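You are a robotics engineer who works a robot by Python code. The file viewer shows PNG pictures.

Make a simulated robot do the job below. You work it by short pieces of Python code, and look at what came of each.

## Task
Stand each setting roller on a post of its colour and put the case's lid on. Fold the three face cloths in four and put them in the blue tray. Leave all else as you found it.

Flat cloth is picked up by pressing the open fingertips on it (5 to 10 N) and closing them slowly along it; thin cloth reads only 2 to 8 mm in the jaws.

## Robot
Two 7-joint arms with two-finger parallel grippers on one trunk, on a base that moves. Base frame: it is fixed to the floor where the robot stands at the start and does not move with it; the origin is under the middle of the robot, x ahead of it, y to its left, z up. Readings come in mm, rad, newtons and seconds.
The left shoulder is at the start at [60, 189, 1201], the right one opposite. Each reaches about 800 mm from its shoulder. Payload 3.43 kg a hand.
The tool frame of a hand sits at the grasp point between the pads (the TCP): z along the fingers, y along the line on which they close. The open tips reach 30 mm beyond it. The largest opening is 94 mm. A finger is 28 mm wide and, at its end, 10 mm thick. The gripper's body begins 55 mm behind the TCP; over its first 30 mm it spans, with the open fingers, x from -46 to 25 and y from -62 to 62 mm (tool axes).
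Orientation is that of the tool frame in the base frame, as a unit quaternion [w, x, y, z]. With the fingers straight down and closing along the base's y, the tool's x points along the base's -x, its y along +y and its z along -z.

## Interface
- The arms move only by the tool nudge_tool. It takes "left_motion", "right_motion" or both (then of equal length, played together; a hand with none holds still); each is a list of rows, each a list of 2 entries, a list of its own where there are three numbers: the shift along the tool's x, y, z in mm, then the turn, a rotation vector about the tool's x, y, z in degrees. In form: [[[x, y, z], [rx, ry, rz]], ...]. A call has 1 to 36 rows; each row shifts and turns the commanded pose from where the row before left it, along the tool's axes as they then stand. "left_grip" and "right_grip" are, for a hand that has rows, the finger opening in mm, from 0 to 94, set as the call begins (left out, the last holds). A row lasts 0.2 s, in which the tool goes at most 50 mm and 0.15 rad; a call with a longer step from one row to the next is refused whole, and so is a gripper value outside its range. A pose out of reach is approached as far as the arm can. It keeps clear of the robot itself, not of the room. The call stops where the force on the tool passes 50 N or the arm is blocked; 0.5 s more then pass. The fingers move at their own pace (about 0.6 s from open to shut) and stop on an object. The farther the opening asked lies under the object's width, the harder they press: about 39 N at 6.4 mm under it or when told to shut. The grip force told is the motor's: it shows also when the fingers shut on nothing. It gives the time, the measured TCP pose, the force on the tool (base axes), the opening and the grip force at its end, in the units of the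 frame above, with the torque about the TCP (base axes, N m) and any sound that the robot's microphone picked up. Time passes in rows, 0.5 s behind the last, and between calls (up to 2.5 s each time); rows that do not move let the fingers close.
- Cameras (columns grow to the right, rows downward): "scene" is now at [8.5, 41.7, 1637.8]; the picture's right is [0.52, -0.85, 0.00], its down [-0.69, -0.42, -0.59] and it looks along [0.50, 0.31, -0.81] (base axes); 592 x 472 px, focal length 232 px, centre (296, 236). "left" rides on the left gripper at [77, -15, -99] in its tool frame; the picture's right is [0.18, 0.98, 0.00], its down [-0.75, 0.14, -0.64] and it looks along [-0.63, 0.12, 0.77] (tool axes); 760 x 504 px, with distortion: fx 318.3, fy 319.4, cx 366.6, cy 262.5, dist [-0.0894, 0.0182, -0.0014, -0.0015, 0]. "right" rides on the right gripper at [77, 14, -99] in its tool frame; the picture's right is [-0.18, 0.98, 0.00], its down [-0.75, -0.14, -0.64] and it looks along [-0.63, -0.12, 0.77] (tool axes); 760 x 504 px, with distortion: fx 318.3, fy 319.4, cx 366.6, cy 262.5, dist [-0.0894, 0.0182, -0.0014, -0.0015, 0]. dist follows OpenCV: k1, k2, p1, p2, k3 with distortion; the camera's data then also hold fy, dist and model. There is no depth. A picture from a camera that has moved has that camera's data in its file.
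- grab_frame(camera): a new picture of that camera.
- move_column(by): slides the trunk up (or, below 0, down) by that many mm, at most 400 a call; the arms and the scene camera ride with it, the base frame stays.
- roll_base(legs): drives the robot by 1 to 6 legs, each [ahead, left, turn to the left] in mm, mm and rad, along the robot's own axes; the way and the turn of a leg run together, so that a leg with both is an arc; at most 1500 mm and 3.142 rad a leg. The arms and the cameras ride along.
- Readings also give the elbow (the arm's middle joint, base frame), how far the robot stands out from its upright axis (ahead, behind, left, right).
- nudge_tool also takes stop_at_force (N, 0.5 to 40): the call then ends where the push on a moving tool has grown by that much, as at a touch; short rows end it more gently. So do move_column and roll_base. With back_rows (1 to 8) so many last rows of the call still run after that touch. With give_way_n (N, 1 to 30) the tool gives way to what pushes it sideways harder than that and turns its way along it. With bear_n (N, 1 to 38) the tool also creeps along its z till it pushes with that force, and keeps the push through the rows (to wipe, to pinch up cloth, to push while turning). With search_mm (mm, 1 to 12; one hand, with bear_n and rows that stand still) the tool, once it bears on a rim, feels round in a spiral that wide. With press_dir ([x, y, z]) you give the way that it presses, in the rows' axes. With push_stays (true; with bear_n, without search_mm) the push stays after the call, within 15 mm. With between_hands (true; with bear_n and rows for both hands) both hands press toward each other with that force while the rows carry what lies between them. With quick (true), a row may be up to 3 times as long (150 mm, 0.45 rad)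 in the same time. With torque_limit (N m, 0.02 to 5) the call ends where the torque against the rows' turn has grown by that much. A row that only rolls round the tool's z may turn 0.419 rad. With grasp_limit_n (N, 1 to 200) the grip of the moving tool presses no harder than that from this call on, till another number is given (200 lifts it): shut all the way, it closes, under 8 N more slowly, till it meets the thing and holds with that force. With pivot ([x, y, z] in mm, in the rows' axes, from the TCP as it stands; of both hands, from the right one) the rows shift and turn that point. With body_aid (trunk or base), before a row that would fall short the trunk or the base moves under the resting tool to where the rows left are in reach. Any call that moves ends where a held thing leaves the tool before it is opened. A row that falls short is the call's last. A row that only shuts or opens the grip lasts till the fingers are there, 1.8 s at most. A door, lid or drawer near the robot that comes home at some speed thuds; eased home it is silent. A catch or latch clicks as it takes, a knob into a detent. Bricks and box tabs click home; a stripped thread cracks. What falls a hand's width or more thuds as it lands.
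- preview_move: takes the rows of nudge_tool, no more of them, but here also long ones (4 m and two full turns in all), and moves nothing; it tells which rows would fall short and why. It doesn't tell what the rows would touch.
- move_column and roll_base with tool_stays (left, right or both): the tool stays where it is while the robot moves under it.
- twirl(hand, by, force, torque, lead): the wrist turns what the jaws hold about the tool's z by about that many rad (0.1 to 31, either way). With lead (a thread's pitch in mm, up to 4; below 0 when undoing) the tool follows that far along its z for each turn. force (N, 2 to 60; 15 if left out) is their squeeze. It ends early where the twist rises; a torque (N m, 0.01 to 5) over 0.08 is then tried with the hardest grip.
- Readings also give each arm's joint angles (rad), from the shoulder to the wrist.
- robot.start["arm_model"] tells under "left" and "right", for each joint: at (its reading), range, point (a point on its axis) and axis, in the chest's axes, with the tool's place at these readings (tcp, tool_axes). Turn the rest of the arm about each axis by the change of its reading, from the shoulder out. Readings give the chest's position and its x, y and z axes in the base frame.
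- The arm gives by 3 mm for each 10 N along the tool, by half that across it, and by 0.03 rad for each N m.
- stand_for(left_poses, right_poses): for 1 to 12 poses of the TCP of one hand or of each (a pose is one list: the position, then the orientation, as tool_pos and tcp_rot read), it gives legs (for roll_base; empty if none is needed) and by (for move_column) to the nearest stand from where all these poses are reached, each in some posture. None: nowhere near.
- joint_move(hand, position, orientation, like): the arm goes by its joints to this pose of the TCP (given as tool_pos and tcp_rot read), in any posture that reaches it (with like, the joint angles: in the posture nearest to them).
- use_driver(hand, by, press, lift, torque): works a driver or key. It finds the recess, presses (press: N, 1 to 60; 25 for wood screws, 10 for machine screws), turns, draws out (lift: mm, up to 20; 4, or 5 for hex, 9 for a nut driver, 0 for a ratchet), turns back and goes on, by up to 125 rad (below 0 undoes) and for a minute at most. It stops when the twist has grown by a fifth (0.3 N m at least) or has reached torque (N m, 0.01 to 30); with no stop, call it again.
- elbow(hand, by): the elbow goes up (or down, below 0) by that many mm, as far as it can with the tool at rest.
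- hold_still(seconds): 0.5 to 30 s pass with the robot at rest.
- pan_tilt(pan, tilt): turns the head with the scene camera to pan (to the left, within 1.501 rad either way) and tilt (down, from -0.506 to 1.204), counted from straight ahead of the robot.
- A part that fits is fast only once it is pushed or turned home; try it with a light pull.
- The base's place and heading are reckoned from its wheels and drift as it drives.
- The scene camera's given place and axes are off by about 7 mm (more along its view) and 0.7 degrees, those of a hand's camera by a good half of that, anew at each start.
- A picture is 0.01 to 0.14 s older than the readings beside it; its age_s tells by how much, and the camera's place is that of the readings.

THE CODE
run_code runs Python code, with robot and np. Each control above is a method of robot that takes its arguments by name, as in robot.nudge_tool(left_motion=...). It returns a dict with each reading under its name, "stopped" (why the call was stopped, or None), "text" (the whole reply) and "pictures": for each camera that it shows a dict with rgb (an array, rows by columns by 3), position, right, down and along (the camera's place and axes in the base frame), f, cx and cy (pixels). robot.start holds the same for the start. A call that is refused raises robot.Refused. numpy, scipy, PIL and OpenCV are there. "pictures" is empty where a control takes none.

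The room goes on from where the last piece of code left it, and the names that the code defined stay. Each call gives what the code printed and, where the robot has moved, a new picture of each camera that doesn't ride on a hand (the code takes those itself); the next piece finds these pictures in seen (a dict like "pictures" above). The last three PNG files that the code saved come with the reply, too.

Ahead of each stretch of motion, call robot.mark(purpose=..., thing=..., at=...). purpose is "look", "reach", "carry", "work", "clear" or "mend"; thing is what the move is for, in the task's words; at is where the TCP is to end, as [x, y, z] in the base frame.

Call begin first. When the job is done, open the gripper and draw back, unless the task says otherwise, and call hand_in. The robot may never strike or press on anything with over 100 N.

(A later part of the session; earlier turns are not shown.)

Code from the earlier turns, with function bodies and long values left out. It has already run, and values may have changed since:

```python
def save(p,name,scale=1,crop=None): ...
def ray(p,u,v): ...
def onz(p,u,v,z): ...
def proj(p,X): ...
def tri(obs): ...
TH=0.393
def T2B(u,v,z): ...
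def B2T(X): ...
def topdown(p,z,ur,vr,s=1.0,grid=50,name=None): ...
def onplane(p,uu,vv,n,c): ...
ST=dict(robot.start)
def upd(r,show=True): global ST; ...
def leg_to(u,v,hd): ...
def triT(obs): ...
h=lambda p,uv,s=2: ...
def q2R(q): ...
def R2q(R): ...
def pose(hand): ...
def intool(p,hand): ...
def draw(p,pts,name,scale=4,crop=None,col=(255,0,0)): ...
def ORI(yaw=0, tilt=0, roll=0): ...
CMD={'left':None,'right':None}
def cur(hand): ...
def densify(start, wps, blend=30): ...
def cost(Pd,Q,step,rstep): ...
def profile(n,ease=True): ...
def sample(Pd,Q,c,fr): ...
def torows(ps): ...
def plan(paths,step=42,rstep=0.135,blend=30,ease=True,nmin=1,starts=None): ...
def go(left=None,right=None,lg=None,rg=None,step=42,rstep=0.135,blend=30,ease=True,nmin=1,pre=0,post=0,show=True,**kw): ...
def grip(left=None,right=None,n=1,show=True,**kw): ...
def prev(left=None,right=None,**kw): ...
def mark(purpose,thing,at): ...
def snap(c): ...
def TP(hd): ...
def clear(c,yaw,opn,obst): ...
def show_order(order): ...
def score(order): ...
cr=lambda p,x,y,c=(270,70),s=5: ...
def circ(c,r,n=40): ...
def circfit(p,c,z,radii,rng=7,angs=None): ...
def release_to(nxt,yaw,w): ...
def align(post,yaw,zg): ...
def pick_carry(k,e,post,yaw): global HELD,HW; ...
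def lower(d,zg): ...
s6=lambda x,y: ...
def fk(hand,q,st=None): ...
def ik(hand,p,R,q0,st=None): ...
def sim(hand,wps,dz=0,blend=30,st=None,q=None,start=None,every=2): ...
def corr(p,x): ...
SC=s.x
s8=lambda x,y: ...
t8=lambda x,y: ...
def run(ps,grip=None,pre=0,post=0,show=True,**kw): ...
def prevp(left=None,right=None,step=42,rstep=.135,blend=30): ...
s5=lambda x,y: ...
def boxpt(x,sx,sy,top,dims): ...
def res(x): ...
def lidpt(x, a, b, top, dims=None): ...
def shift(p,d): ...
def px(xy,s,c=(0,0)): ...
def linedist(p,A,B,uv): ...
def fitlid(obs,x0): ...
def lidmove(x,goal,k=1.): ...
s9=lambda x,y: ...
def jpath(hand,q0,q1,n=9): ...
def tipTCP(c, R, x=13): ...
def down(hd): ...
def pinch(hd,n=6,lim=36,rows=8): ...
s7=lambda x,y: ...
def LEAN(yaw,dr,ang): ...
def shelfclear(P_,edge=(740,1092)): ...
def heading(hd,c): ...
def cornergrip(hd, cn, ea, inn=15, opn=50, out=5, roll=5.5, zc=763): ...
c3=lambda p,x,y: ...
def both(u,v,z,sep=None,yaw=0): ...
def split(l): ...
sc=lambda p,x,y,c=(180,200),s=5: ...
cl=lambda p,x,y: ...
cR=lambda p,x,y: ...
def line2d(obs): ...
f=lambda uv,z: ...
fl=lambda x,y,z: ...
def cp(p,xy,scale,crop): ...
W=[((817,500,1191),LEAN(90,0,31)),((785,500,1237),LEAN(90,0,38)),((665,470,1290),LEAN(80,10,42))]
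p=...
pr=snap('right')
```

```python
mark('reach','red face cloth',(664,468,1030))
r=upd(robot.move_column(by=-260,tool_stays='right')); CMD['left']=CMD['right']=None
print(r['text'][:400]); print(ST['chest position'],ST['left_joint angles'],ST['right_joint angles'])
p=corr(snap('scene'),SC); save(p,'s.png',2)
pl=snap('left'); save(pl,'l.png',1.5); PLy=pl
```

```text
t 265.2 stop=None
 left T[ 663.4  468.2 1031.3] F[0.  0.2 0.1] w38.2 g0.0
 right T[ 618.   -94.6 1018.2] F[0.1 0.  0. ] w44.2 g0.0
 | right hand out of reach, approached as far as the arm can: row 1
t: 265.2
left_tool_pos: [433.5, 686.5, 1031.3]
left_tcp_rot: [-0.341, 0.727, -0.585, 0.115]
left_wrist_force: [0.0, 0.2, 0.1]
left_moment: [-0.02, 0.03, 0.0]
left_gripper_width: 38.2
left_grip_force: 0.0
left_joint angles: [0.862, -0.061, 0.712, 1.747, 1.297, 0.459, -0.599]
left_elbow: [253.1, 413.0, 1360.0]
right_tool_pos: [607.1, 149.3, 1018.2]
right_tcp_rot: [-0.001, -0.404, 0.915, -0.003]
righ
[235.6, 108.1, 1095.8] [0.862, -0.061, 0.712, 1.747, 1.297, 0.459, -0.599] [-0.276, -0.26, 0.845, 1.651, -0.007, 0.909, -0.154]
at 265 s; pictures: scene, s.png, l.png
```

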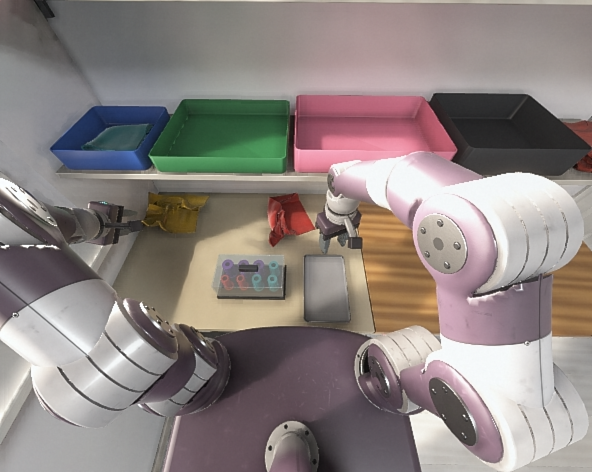

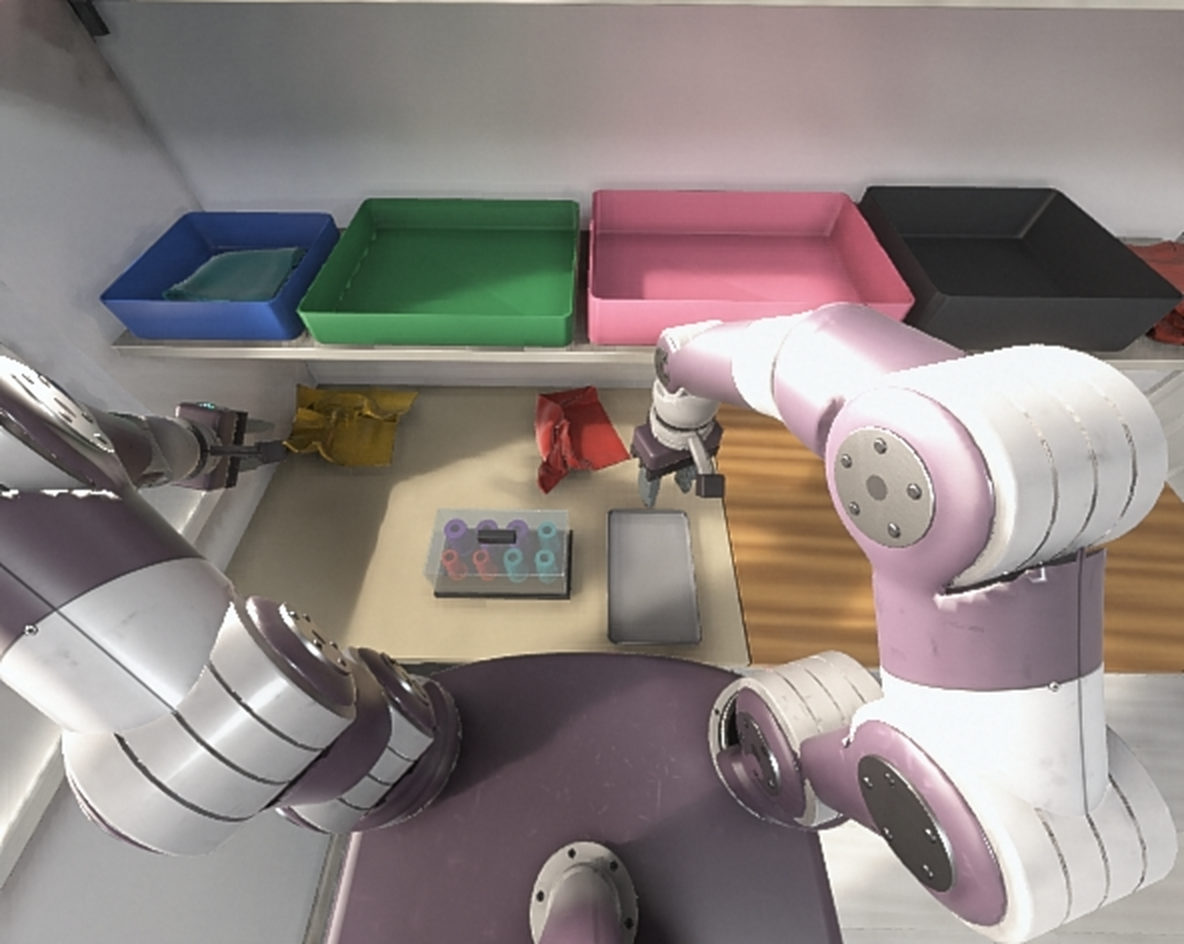

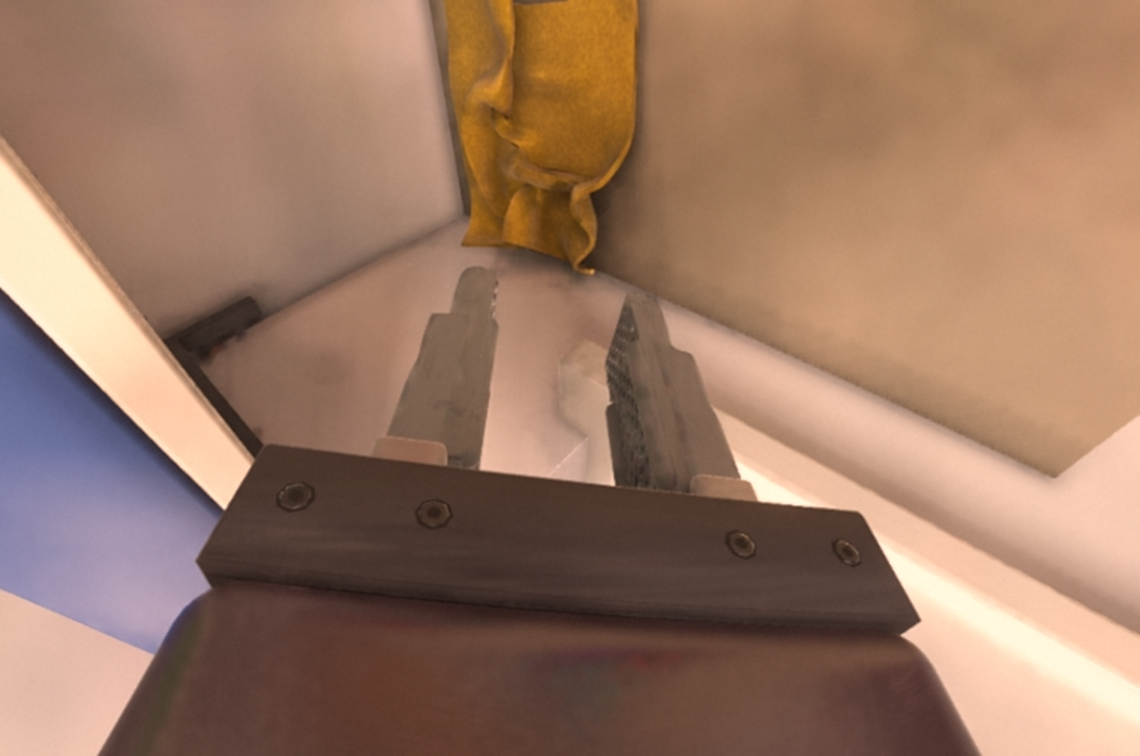

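```python
P0=p
topdown(p,762,(700,1040),(-150,250),3,50,'t.png')
topdown(p,762,(750,1060),(350,680),3,50,'t2.png')
print('R');sim('right',[((700,-85,930),ORI(20,22)),((790,-68,860),ORI(20,34)),((848,-50,799),ORI(20,34))],every=1)
print('L');sim('left',[((670,300,1000),LEAN(10,0,22)),((715,125,925),LEAN(-55,-12,20)),((760,108,850),LEAN(-55,-12,20)),((772,100,797),LEAN(-55,-12,18))],every=2)
```

```text
R
[ 618.   -94.6 1018.2] err 0 q [-28 -25  84 164  -1  91 -15] elb [ 393.1 -158.3 1362.4] wr [ 618.3  -93.3 1223.2] shelf 74
[ 633.2  -92.8 1001.8] err 0 q [-26 -24  88 164   1  79 -16] elb [ 400.5 -157.3 1356.6] wr [ 620.   -97.3 1206.3] shelf 67
[660.9 -89.6 972. ] err 0 q [-24 -21  97 162   4  57 -18] elb [ 416.3 -155.3 1343.3] wr [ 622.9 -103.8 1173. ] shelf 55
[689.  -86.2 942.2] err 0 q [-22 -15 105 157  12  36 -24] elb [ 436.3 -152.7 1325.3] wr [ 628.2 -108.7 1136.7] shelf 48
[720.  -81.2 914.5] err 0 q [-21  -9 117 143  27  22 -39] elb [ 456.6 -149.9 1298.8] wr [ 640.1 -110.2 1101.1] shelf 43
[752.6 -75.1 889.1] err 0 q [-20  -4 135 118  43  17 -55] elb [ 471.3 -148.  1262.2] wr [ 659.1 -109.  1068.4] shelf 36
[784.8 -68.6 863.2] err 0 q [-20   9 146  91  54  15 -66] elb [ 488.1 -145.3 1224. ] wr [ 682.3 -105.8 1036.8] shelf 32
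[814.2 -60.5 834.6] err 0 q [-20  28 146  69  60  14 -72] elb [ 508.5 -140.5 1187.6] wr [ 706.4  -99.6 1004.5] shelf 34
[836.7 -53.5 810.9] err 0 q [-21  48 135  61  59  14 -70] elb [ 531.4 -134.6 1164. ] wr [728.9 -92.7 980.8] shelf 32
[848. -50. 799.] err 0 q [-21  58 128  58  58  14 -68] elb [ 542.5 -131.7 1151.9] wr [740.2 -89.2 968.9] shelf 31
L
[ 663.4  468.2 1031.3] err 0 q [ 86  -5  71 174 130  46 -60] elb [ 392.3  285.9 1359.1] wr [ 527.8  444.2 1183.2] shelf 73
[ 664.4  440.5 1026.2] err 0 q [ 80  -8  71 178 121  45 -67] elb [ 392.   276.5 1362.1] wr [ 535.   426.  1184.5] shelf 71
[ 665.9  404.9 1019.5] err 0 q [ 72 -10  70 182 106  43 -73] elb [ 393.   264.6 1366.4] wr [ 547.2  399.8 1186.6] shelf 67
[ 667.3  369.2 1012.9] err 0 q [ 61 -10  65 188  89  39 -73] elb [ 395.9  253.4 1371.1] wr [ 561.7  369.9 1188.6] shelf 63
[ 668.7  333.6 1006.2] err 0 q [ 48  -8  59 194  67  36 -67] elb [ 401.5  242.6 1376. ] wr [ 577.7  335.9 1189.9] shelf 58
[672.4 294.7 996.6] err 0 q [ 35  -6  56 198  51  32 -66] elb [ 409.   231.5 1376.8] wr [ 590.7  297.9 1184.6] shelf 55
[681.4 255.7 981. ] err 0 q [ 21  -2  57 197  39  27 -68] elb [ 424.6  221.1 1371.9] wr [ 605.1  260.2 1171.3] shelf 51
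[691.9 214.7 963.4] err 0 q [  8   3  60 194  34  21 -78] elb [ 442.2  208.3 1362.7] wr [ 617.2  223.  1154.1] shelf 47
[702.5 173.6 945.8] err 0 q [ -4  10  61 189  24  18 -84] elb [ 462.1  192.  1352. ] wr [ 630.2  185.3 1137.3] shelf 42
[721.6 124.8 914. ] err 0 q [-18  25  61 179   7  14 -80] elb [ 495.8  166.4 1328. ] wr [ 652.4  139.  1106.4] shelf 33
[759.8 107.4 844. ] err 0 q [-20  53  61 157   3  10 -79] elb [ 551.1  150.3 1268.2] wr [ 693.4  121.6 1037.4] shelf 17
[772. 100. 797.] err 0 q [-22  70  60 144  -1   9 -74] elb [ 575.2  142.1 1227.2] wr [710.1 113.2 992. ] shelf 18
at 265 s; pictures: t.png, t2.png
```

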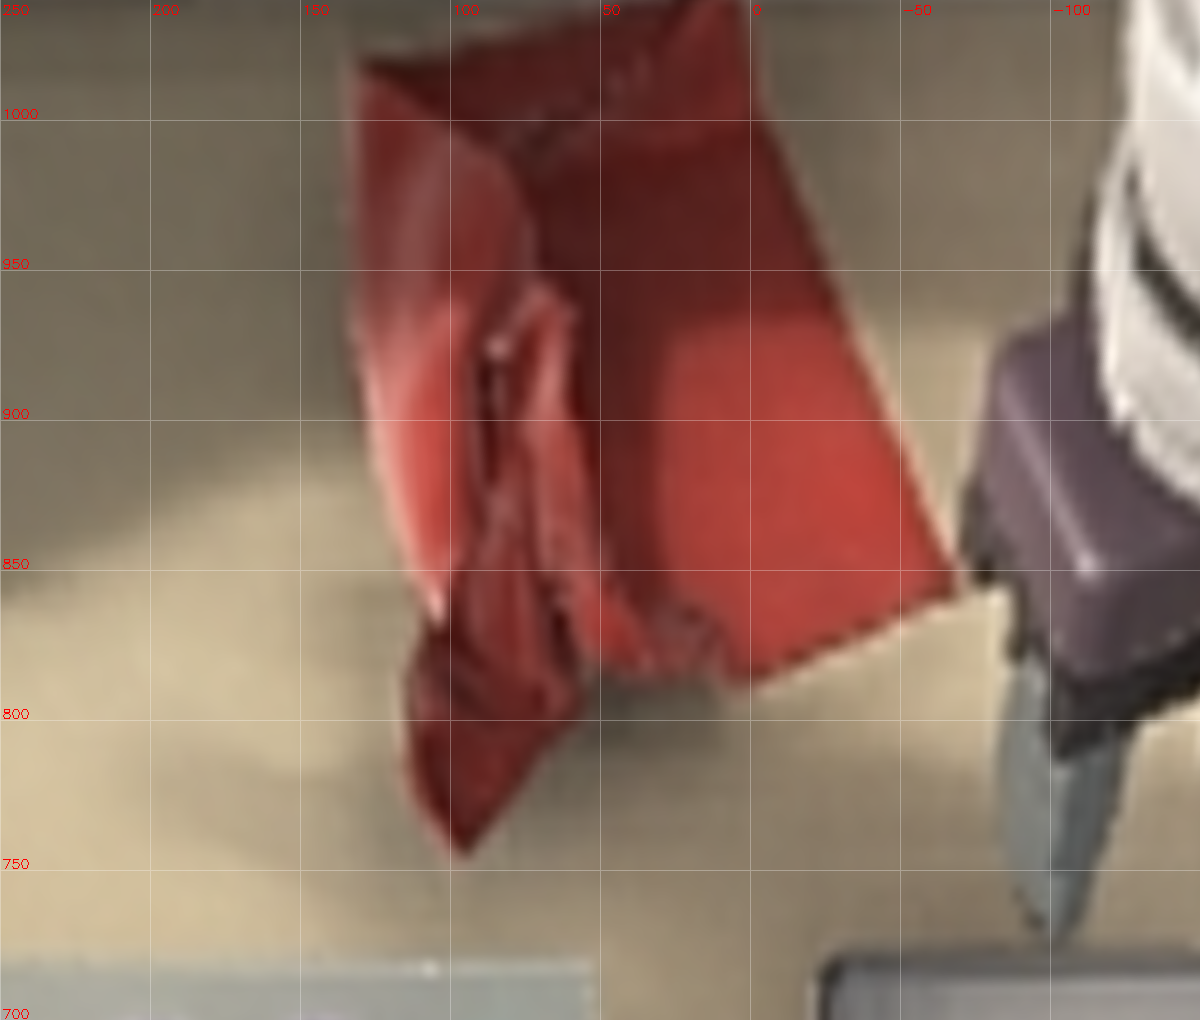

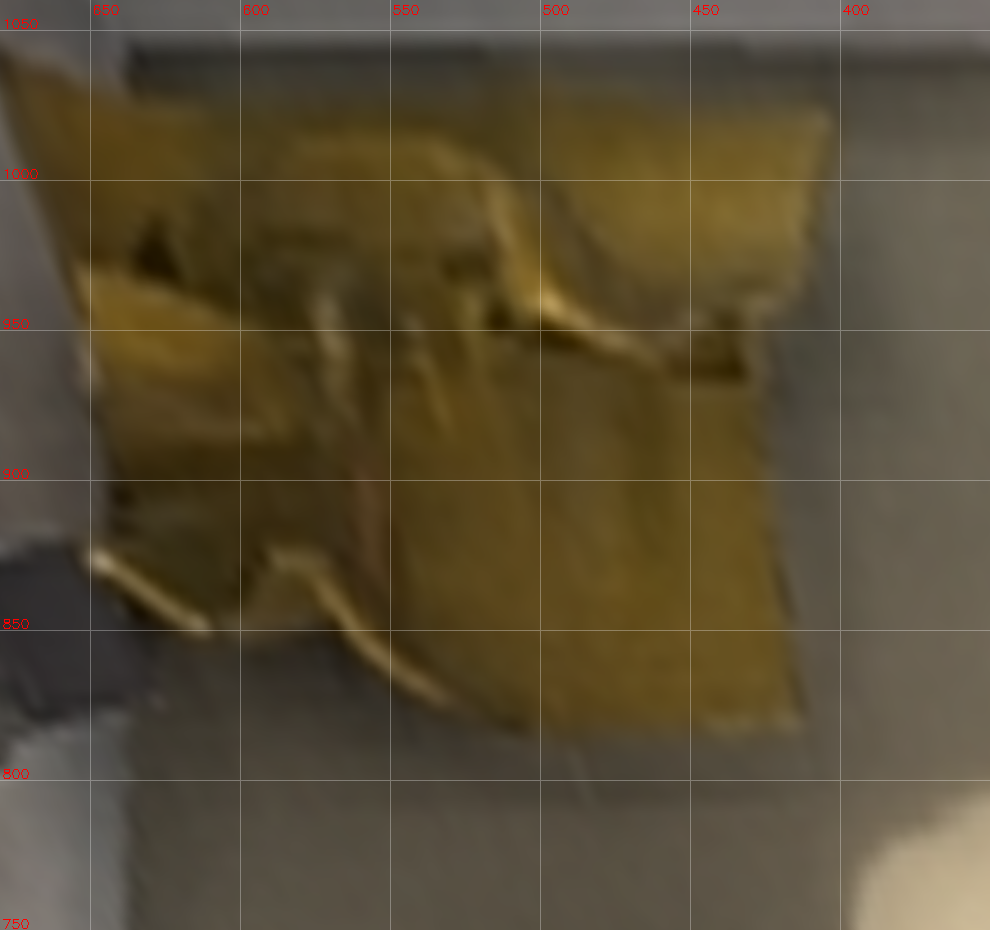

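```python
WR=[((700,-85,930),LEAN(10,14,20)),((790,-66,862),LEAN(5,14,31))]
WL=[((670,300,1000),LEAN(10,0,22)),((722,125,912),LEAN(-55,-12,20))]
sim('right',WR,every=2)
if prevp(left=WL,right=WR):
    mark('reach','red face cloth',(722,125,912))
    go(left=WL,right=WR,lg=48,rg=48,rstep=.14)
    p=corr(snap('scene'),SC); save(p,'s.png',5,(230,160,400,300))
    pl=snap('left'); save(pl,'l.png',1.5)
    pr=snap('right'); save(pr,'r.png',1.5)
```

```text
[ 618.   -94.6 1018.2] err 0 q [-28 -25  84 164  -1  91 -15] elb [ 393.1 -158.3 1362.4] wr [ 618.3  -93.3 1223.2] shelf 74
[652.  -90.6 981.6] err 0 q [-25 -21  93 162   1  66  -8] elb [ 412.9 -154.9 1347.8] wr [ 624.1  -99.3 1184.6] shelf 57
[698.7 -84.7 932.9] err 0 q [-24 -10 105 153   2  34   2] elb [ 447.5 -148.  1319.1] wr [ 635.7 -101.7 1127.3] shelf 43
[755.4 -73.3 888.1] err 0 q [-23  12 110 134   5  12   7] elb [ 492.5 -137.8 1277.3] wr [ 665.9  -96.  1071.1] shelf 29
[790. -66. 862.] err 0 q [-23  25 113 117  12   4   3] elb [ 515.  -132.8 1244.8] wr [ 687.5  -91.5 1037.7] shelf 25
19 rows: every row is in reach
t 270.1 stop=None
 left T[722.9 126.1 911.7] F[0.3 0.2 0. ] w48.2 g0.0
 right T[790.1 -65.9 862.1] F[-2.9  0.   1.8] w48.2 g0.1
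 | left joints allow a turn about the tool's z of: [2.094, -4.189] | right joints allow a turn about the tool's z of: [5.585, -5.934]
at 270 s; pictures: scene, s.png, l.png, r.png
```

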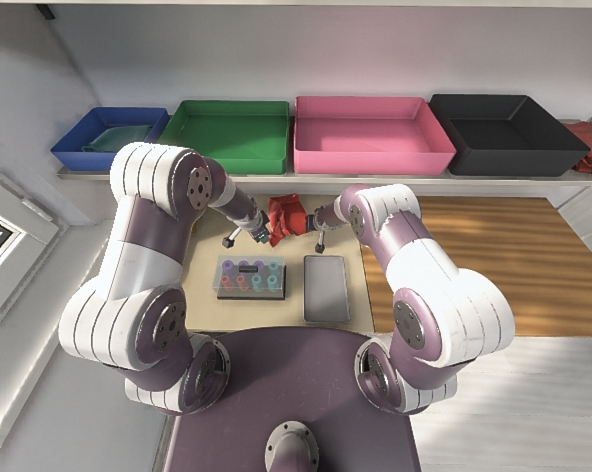

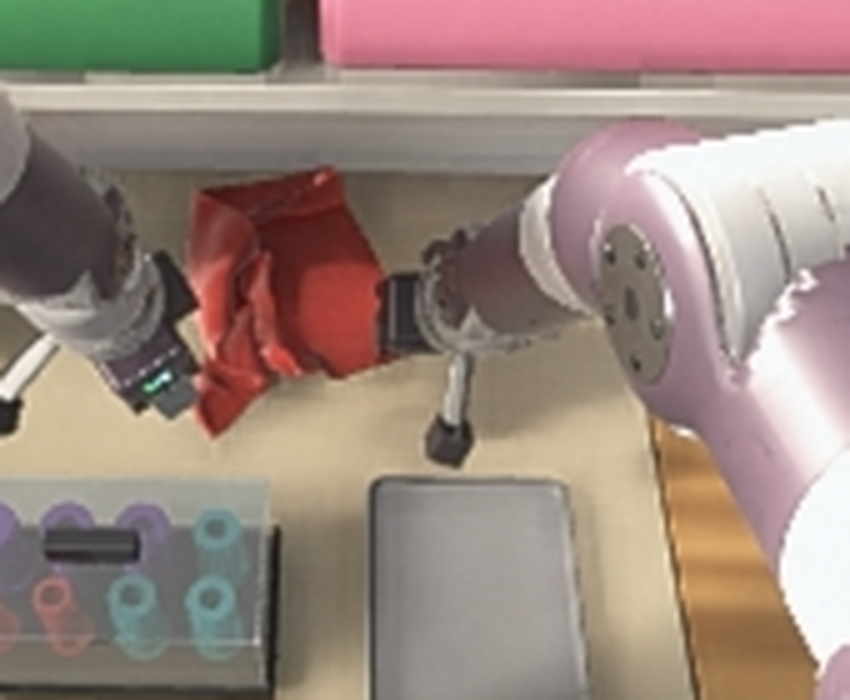

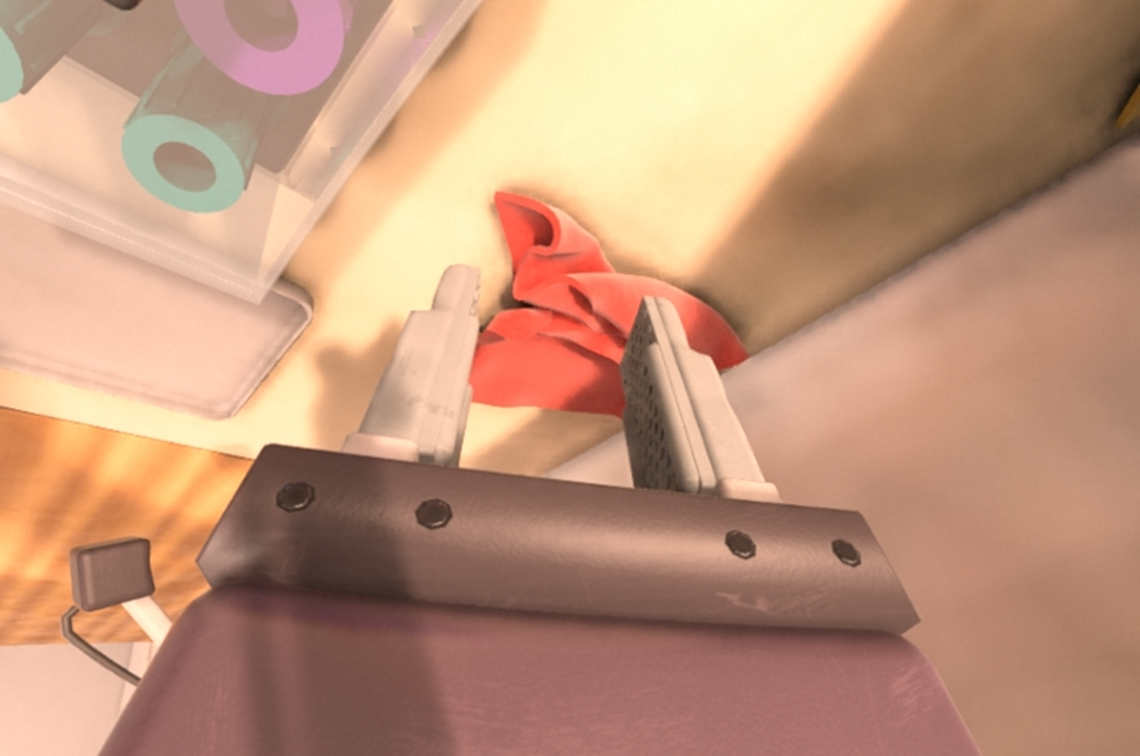

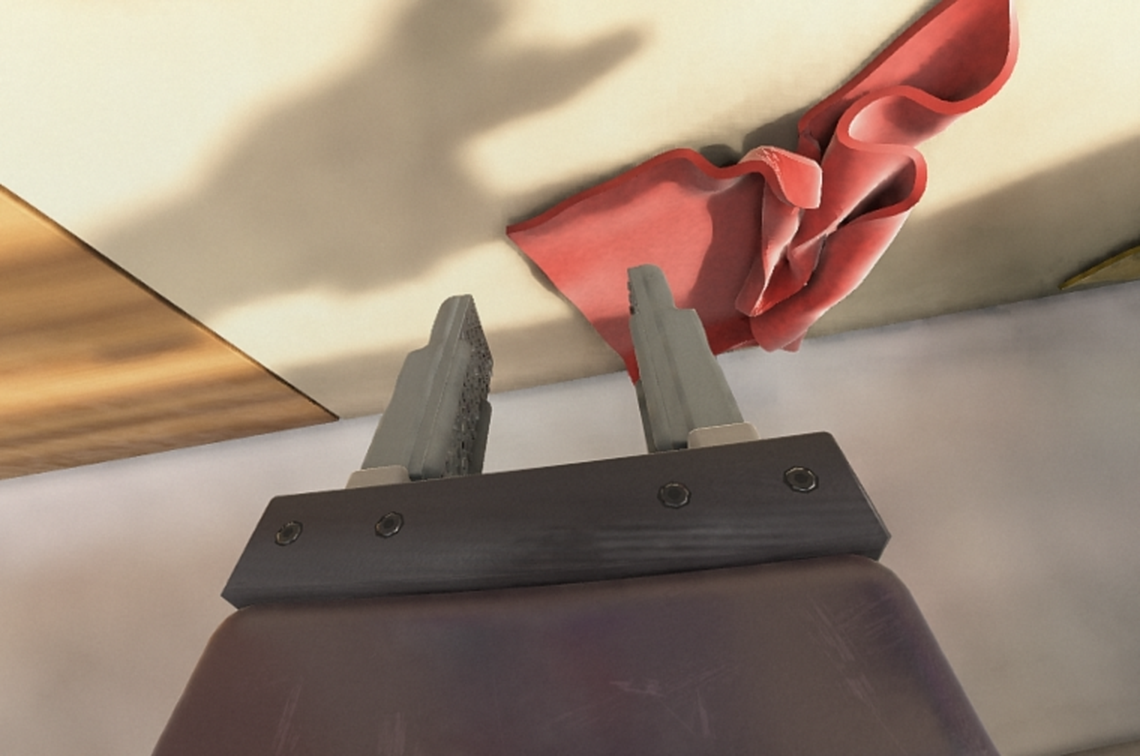

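```python
print(ST['right_wrist_force'],ST['right_joint angles'])
print('NR',B2T(onz(*h(pr,(506,231),1.5),762)),B2T(onz(*h(pr,(600,330),1.5),762)),B2T(onz(*h(pr,(685,152),1.5),762)))
CS=(230,160)
print('NL tip',triT([h(pl,(496,193),1.5),cp(p,(214,437),5,CS)]),B2T(onz(*h(pl,(496,193),1.5),763)))
print('curl',triT([h(pl,(548,245),1.5),h(pr,(950,108),1.5)]))
print('curl0',triT([h(pl,(550,210),1.5),h(pr,(1015,45),1.5)]))
print('curl2',triT([h(pl,(516,292),1.5),h(pr,(845,135),1.5)]))
print('near edge',B2T(onz(*h(pr,(805,120),1.5),763)),B2T(onz(*h(pr,(945,2),1.5),763)))
topdown(pl,765,(700,900),(0,200),5,20,'t.png')
topdown(pr,765,(730,930),(-100,150),4,20,'t2.png')
print('lid corner',B2T(onz(*h(pl,(262,303),1.5),851)))
def boxd(x,lo,hi): return np.linalg.norm(np.maximum(0,np.maximum(np.array(lo)-x,x-np.array(hi))))
def caseclear(hd,g,R):
    P=T2B(*g);s=-15 if hd=='left' else 14
    cam=B2T(P+R@np.array([84,s,-107.]));lo,hi=(548,40,760),(676,270,851)
    body=min(boxd(B2T(P+R@np.array([x,y,z])),lo,hi) for x in(-46,0,25) for y in(-62,0,62) for z in(-55,-85))
    return round(boxd(cam,lo,hi)-24),round(body)
for yw in(-30,-40,-55,-70): print(yw,caseclear('left',(770,97,795),LEAN(yw,-12,17)))
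```

```text
[-2.9, 0.0, 1.8] [-0.23, 0.237, 1.169, 1.154, 0.197, 0.038, -0.051]
NR [849.9 -72.5 762. ] [966.7 -22.6 762. ] [820.    6.4 762. ]
NL tip (array([754.2,  96.1, 763.6]), [0.2, 0.2]) [754.3  96.  763. ]
curl (array([790.9,  97.1, 781.8]), [3.6, 3.6])
curl0 (array([775.8, 111.8, 776.9]), [1.0, 1.0])
curl2 (array([801.4,  60.7, 779.6]), [2.5, 2.5])
near edge [810.9  55.1 763. ] [768.8  87.  763. ]
lid corner [672.3  48.1 851. ]
-30 (-2, 23)
-40 (-1, 17)
-55 (2, 10)
-70 (13, 8)
at 270 s; pictures: t.png, t2.png
```

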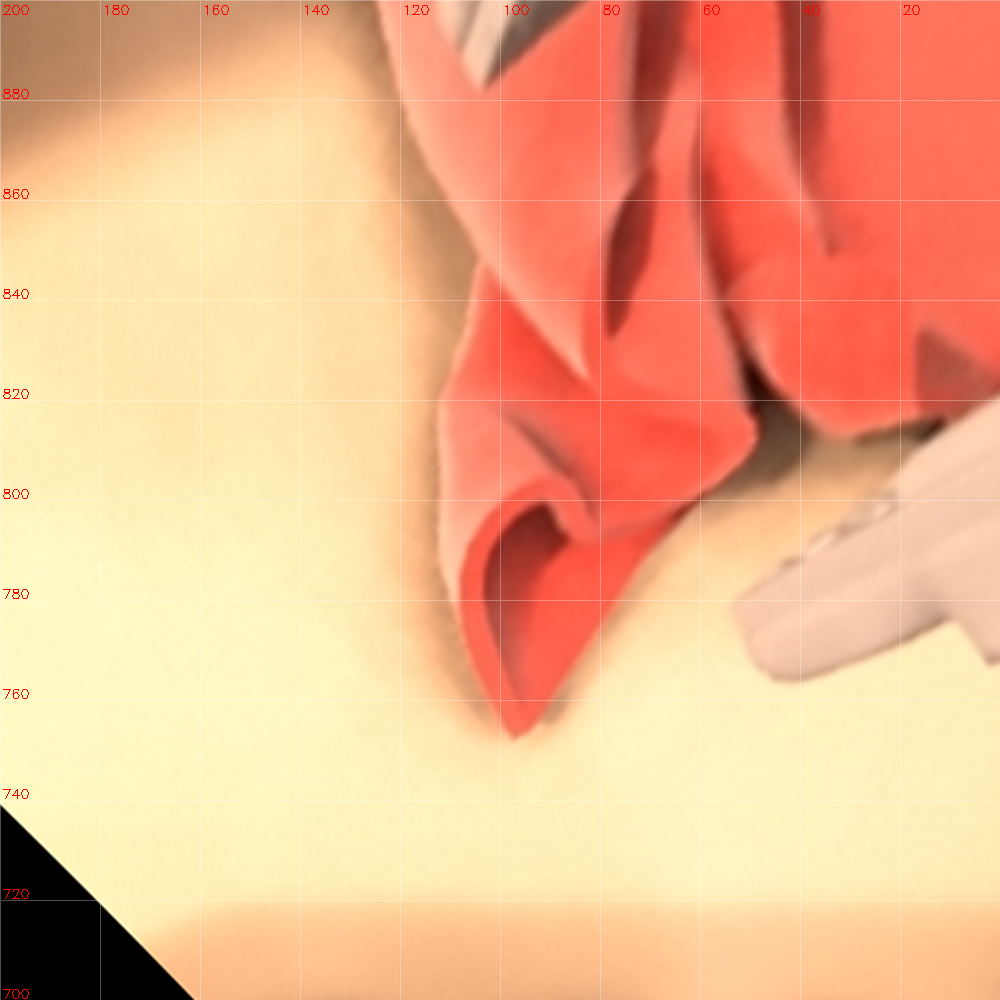

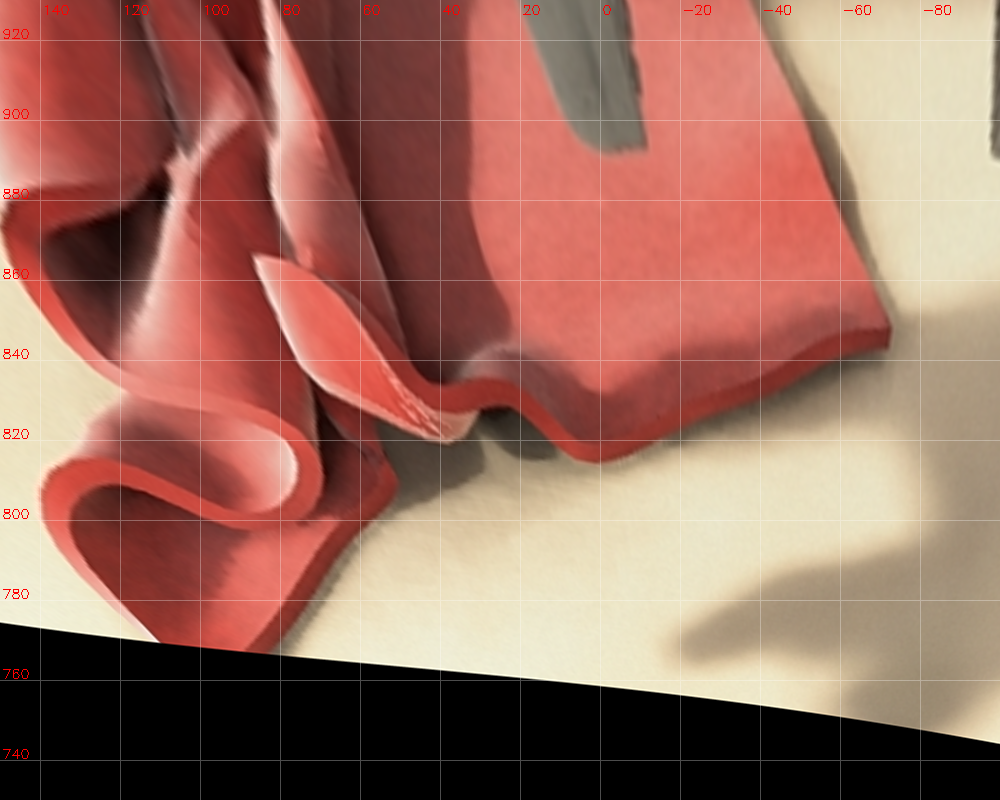

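```python
c=(858,-49,762); hd_=heading('right',c); Rr=LEAN(hd_-9,hd_,30); g=tipTCP(c,Rr,13); print(hd_,g)
W=[(tuple(g+[-12,-3,30]),Rr),(tuple(g+[0,0,14]),Rr)]
sim('right',W+[(tuple(g),Rr)],every=1,blend=8)
if prevp(right=W):
    mark('reach','red face cloth',tuple(g))
    go(right=W,step=25,blend=8)
    go(right=[(tuple(g+[0,0,-10]),Rr)],step=4,stop_at_force=4,ease=False)
    pr=snap('right'); save(pr,'r.png',1.5)
```

```text
13.745635189253724 [854.7 -51.9 794.4]
[790. -66. 862.] err 0 q [-23  28 110 120  18   2  -3] elb [ 519.7 -132.4 1248.7] wr [ 687.5  -91.6 1037.7] shelf 25
[816.5 -60.4 843.1] err 0 q [-23  46  96 115  10   3   5] elb [ 546.4 -126.3 1229.6] wr [ 715.5  -85.5 1019.7] shelf 11
[842.7 -54.9 823.6] err 0 q [-23  62  89 103   3   8  12] elb [ 565.8 -121.9 1204. ] wr [ 742.9  -79.3 1001. ] shelf 1
[854.7 -51.9 794.4] err 0 q [-23  76  85  94   2   8  13] elb [ 578.8 -118.7 1175.5] wr [755.1 -76.2 971.9] shelf 7
3 rows: every row is in reach
t 271.8 stop=None
 left T[722.8 126.1 911.7] F[0.2 0.6 0.1] w48.2 g0.1
 right T[855.2 -52.3 808.3] F[-2.8 -0.1  1.7] w48.2 g0.1
 | right joints allow a turn about the tool's z of: [5.585, -3.142]
t 273.2 stop=stopped in row 5 (right hand): the force on the tool changed by as much as was asked; the commanded pose now lies on the row's line, as far along as the tool got
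 left T[722.8 126.  911.8] F[0.2 0.5 0.2] w48.2 g0.0
 right T[855.1 -52.  797.9] F[-2.6 -0.1  2. ] w48.2 g0.0
 | right joints allow a turn about the tool's z of: [5.585, -5.934] | stopped in row 5 (right hand): the force on the tool changed by as much as was asked; the commanded pose now lies on the row's line, as far along as the tool got
at 273 s; pictures: scene, r.png
```

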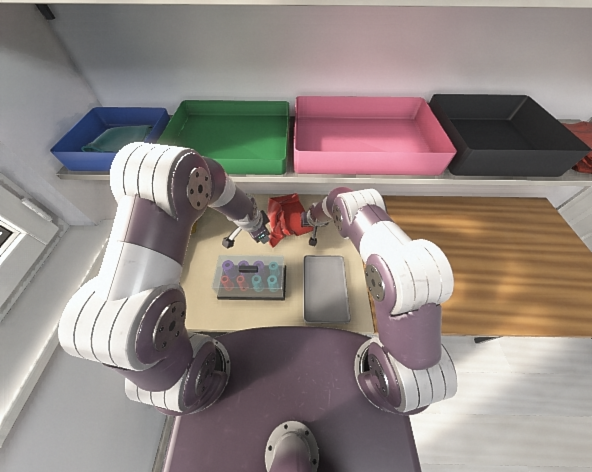

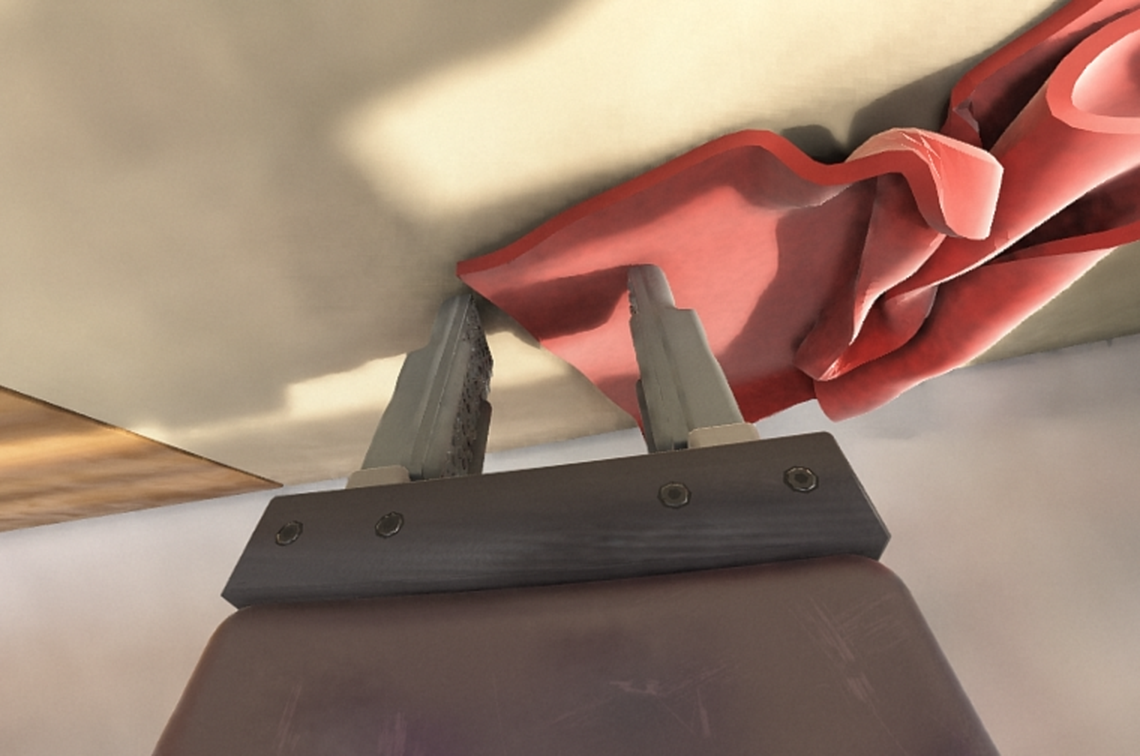

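```python
mark('reach','red face cloth',tuple(TP('right')))
r=pinch('right',n=7,lim=200)
pr=snap('right'); save(pr,'r.png',1.5)
print(r.get('right_mean force'))
```

```text
t 279.8 stop=None
 left T[722.7 126.1 911.8] F[0.3 0.5 0.1] w48.2 g0.0
 right T[855.8 -51.7 798.4] F[-3.2 -0.6  6. ] w7.0 g11.3
 | right joints allow a turn about the tool's z of: [5.585, -5.934]
[-3.41, -0.81, 7.02]
at 280 s; pictures: scene, r.png
```

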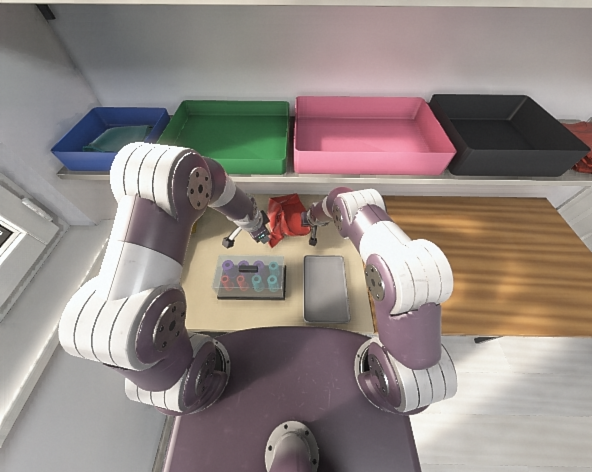

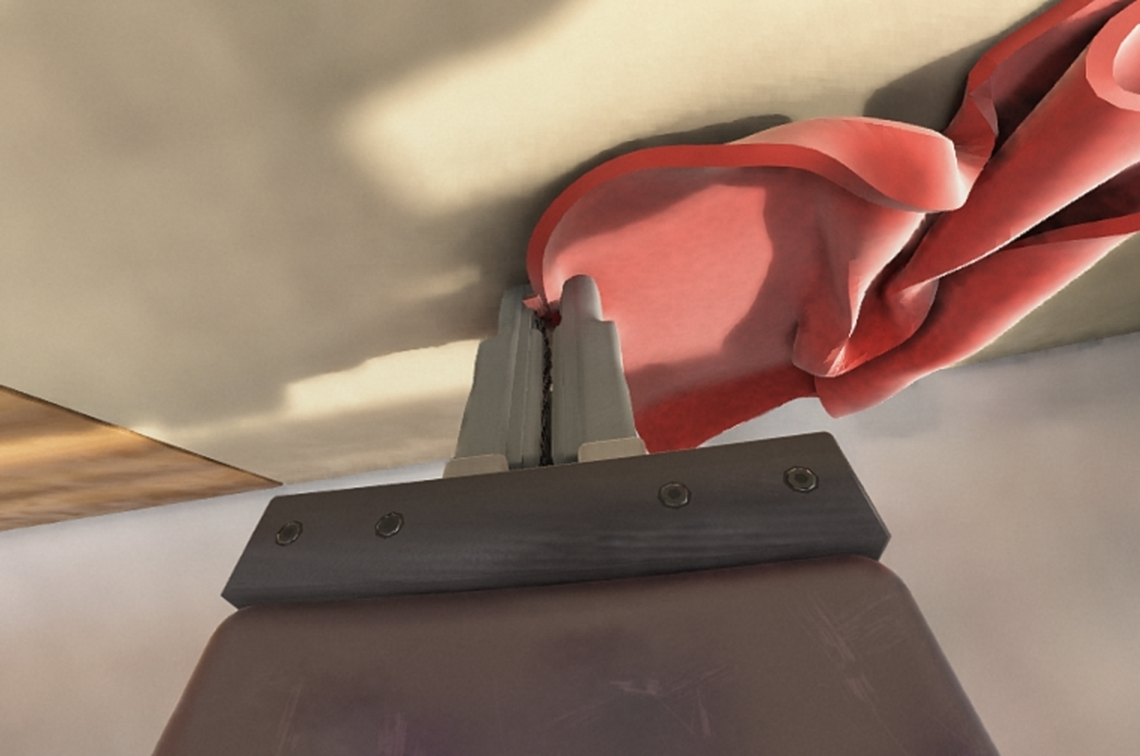

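```python
def LH(hd,c,yaw,ang): return (tuple(c),LEAN(yaw,heading(hd,c),ang))
WR=[LH('right',(838,-75,822),2,32),LH('right',(800,-200,830),-8,28),LH('right',(770,-340,830),-16,24)]
WL=[LH('left',(712,-15,905),-45,22)]
sim('right',WR,every=2,blend=20);print();sim('left',WL,every=2)
if prevp(left=WL,right=WR,step=30):
    mark('carry','red face cloth',WR[-1][0])
    go(left=WL,right=WR,step=26,blend=20)
    p=corr(snap('scene'),SC); save(p,'s.png',5,(250,160,450,300))
    pl=snap('left'); save(pl,'l.png',1.5)
    pr=snap('right'); save(pr,'r.png',1.5)
```

```text
[855.8 -51.7 798.4] err 0 q [-23  74  87  91   6   9  10] elb [ 576.2 -119.5 1176. ] wr [756.2 -76.6 975.8] shelf 5
[830.5 -99.8 823.6] err 0 q [-15  54  95 111   4  -1  12] elb [ 559.5 -142.8 1213.5] wr [ 725.6 -116.4  999. ] shelf 12
[ 807.2 -176.2  828.5] err 0 q [ -1  46  97 123   4  -1   8] elb [ 551.4 -178.6 1230.9] wr [ 708.7 -177.1 1008.2] shelf 19
[ 788.4 -253.9  830. ] err 0 q [ 16  40 103 121   7   4  -4] elb [ 539.9 -215.5 1234.1] wr [ 698.5 -240.4 1013.7] shelf 26
[ 773.4 -324.3  830. ] err 0 q [ 31  42 101 119   1  10  -6] elb [ 535.  -249.2 1233.6] wr [ 692.5 -299.1 1016.7] shelf 30
[ 770. -340.  830.] err 0 q [ 34  43 100 118   0  11  -6] elb [ 533.9 -256.6 1232.8] wr [ 691.4 -312.2 1017.3] shelf 31

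[722. 125. 912.] err 0 q [-17  22  69 174   9  15 -88] elb [ 495.7  166.4 1325.5] wr [ 653.5  139.6 1104.7] shelf 32
[717.9  67.1 909.1] err 0 q [-31  26  67 171   7  15 -64] elb [ 496.9  139.7 1321.4] wr [ 650.2   90.8 1101.1] shelf 37
[713.1  -0.1 905.7] err 0 q [-47  32  64 165   2  15 -36] elb [ 497.1  107.8 1312.8] wr [ 645.6   34.1 1096.3] shelf 43
[712. -15. 905.] err 0 q [-50  34  64 163   0  15 -29] elb [ 496.9  100.6 1310.3] wr [ 644.5   21.4 1095.1] shelf 44
12 rows: every row is in reach
t 283.2 stop=None
 left T[713.3 -15.3 904.2] F[0.2 0.5 0. ] w48.2 g0.0
 right T[ 768.6 -340.6  827.5] F[-2.3 -0.2  0.7] w7.0 g10.3
 | left joints allow a turn about the tool's z of: [2.793, -3.142] | right joints allow a turn about the tool's z of: [2.967, -5.76]
at 283 s; pictures: scene, s.png, l.png, r.png
```

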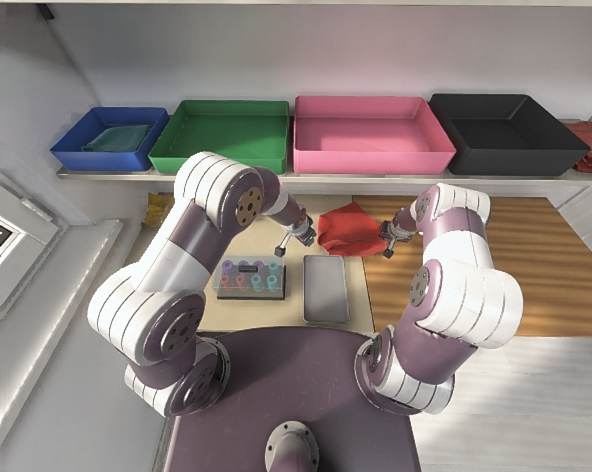

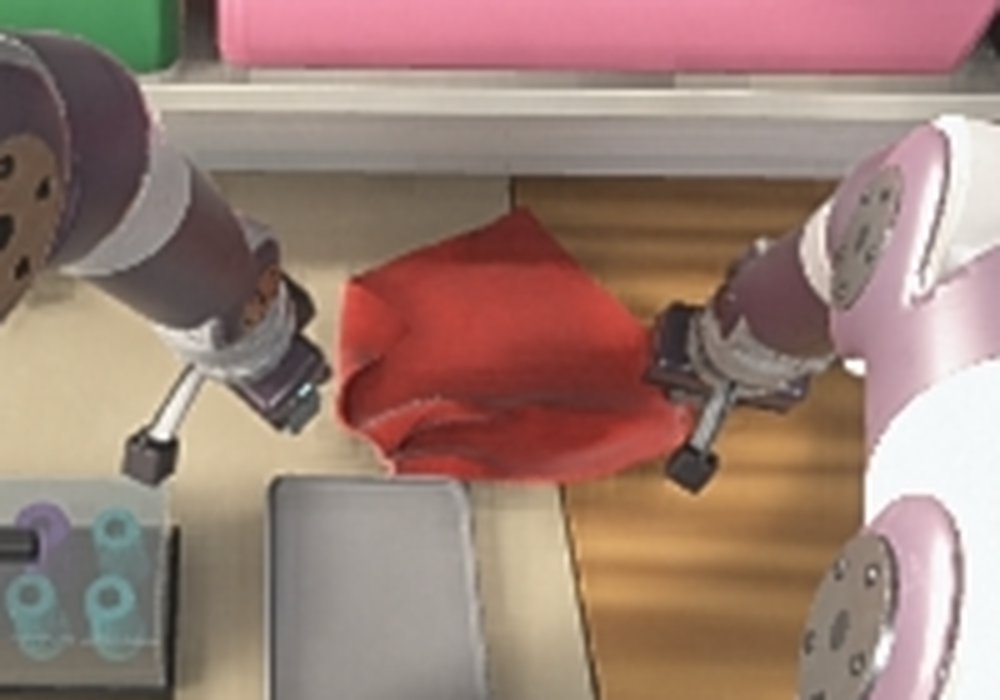

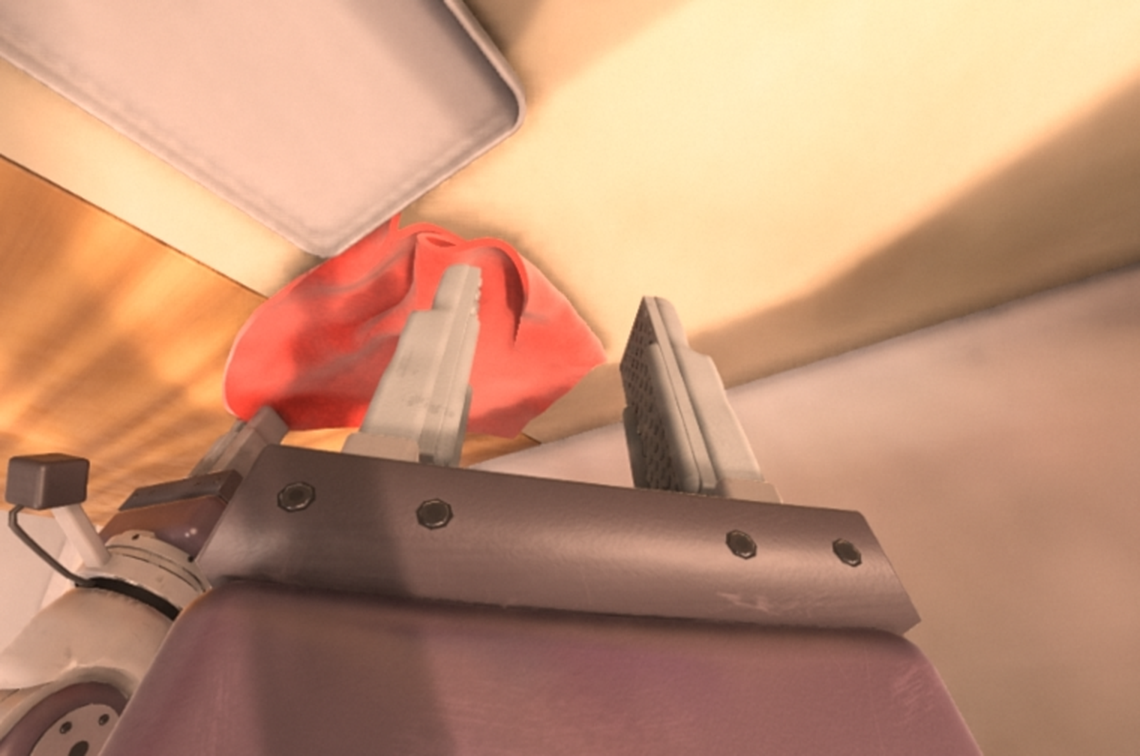

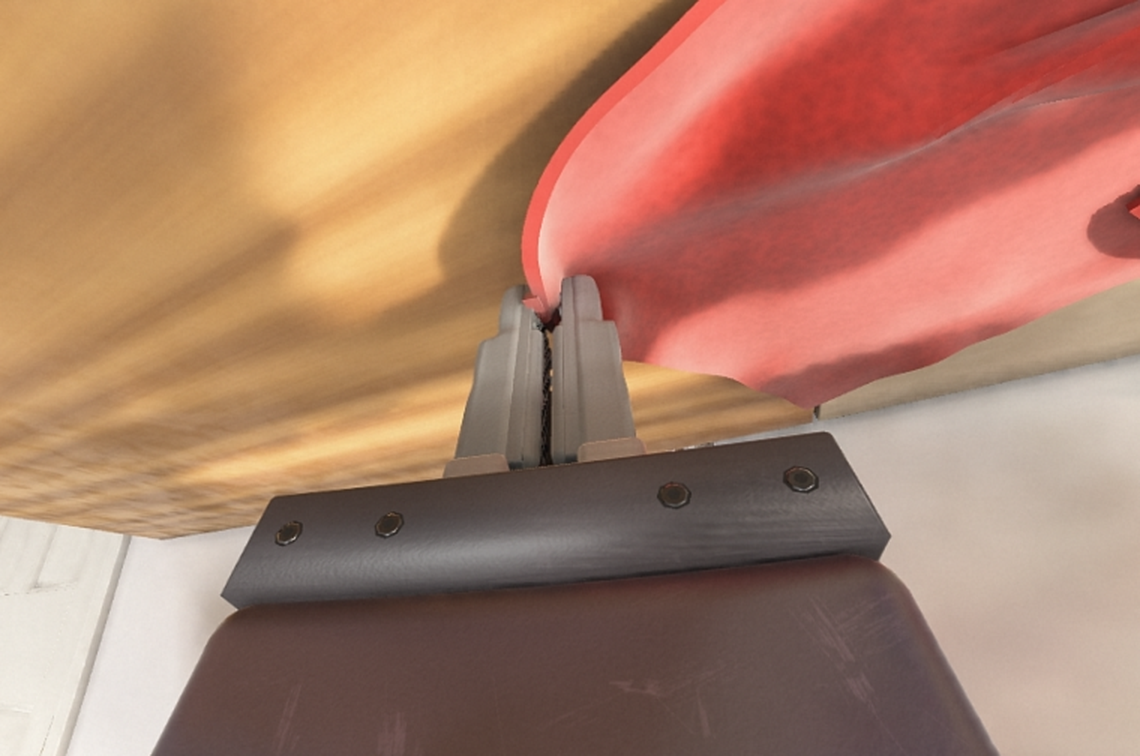

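```python
mark('carry','red face cloth',(682,-725,828))
l2=leg_to(171,-380,TH)
r=upd(robot.roll_base(legs=[[0,-130,0],[l2[0],l2[1]+130,l2[2]]])); CMD['left']=CMD['right']=None
print(B2T([*ST['robot x, y, heading'][:2],0]),ST['robot x, y, heading'])
p=corr(snap('scene'),SC); save(p,'s.png',2)
topdown(p,763,(420,920),(-800,-100),1.6,50,'t.png')
pl=snap('left'); save(pl,'l.png',1.5)
```

```text
t 285.8 stop=None
 left T[ 625.4 -403.9  904.4] F[-0.2  0.3  0.4] w48.2 g0.0
 right T[ 677.6 -729.8  827.5] F[-2.  -0.6  0.4] w7.0 g10.0
[ 174.3 -371.7    0. ] [303.3, -276.6, 0.386]
at 286 s; pictures: scene, s.png, t.png, l.png
```

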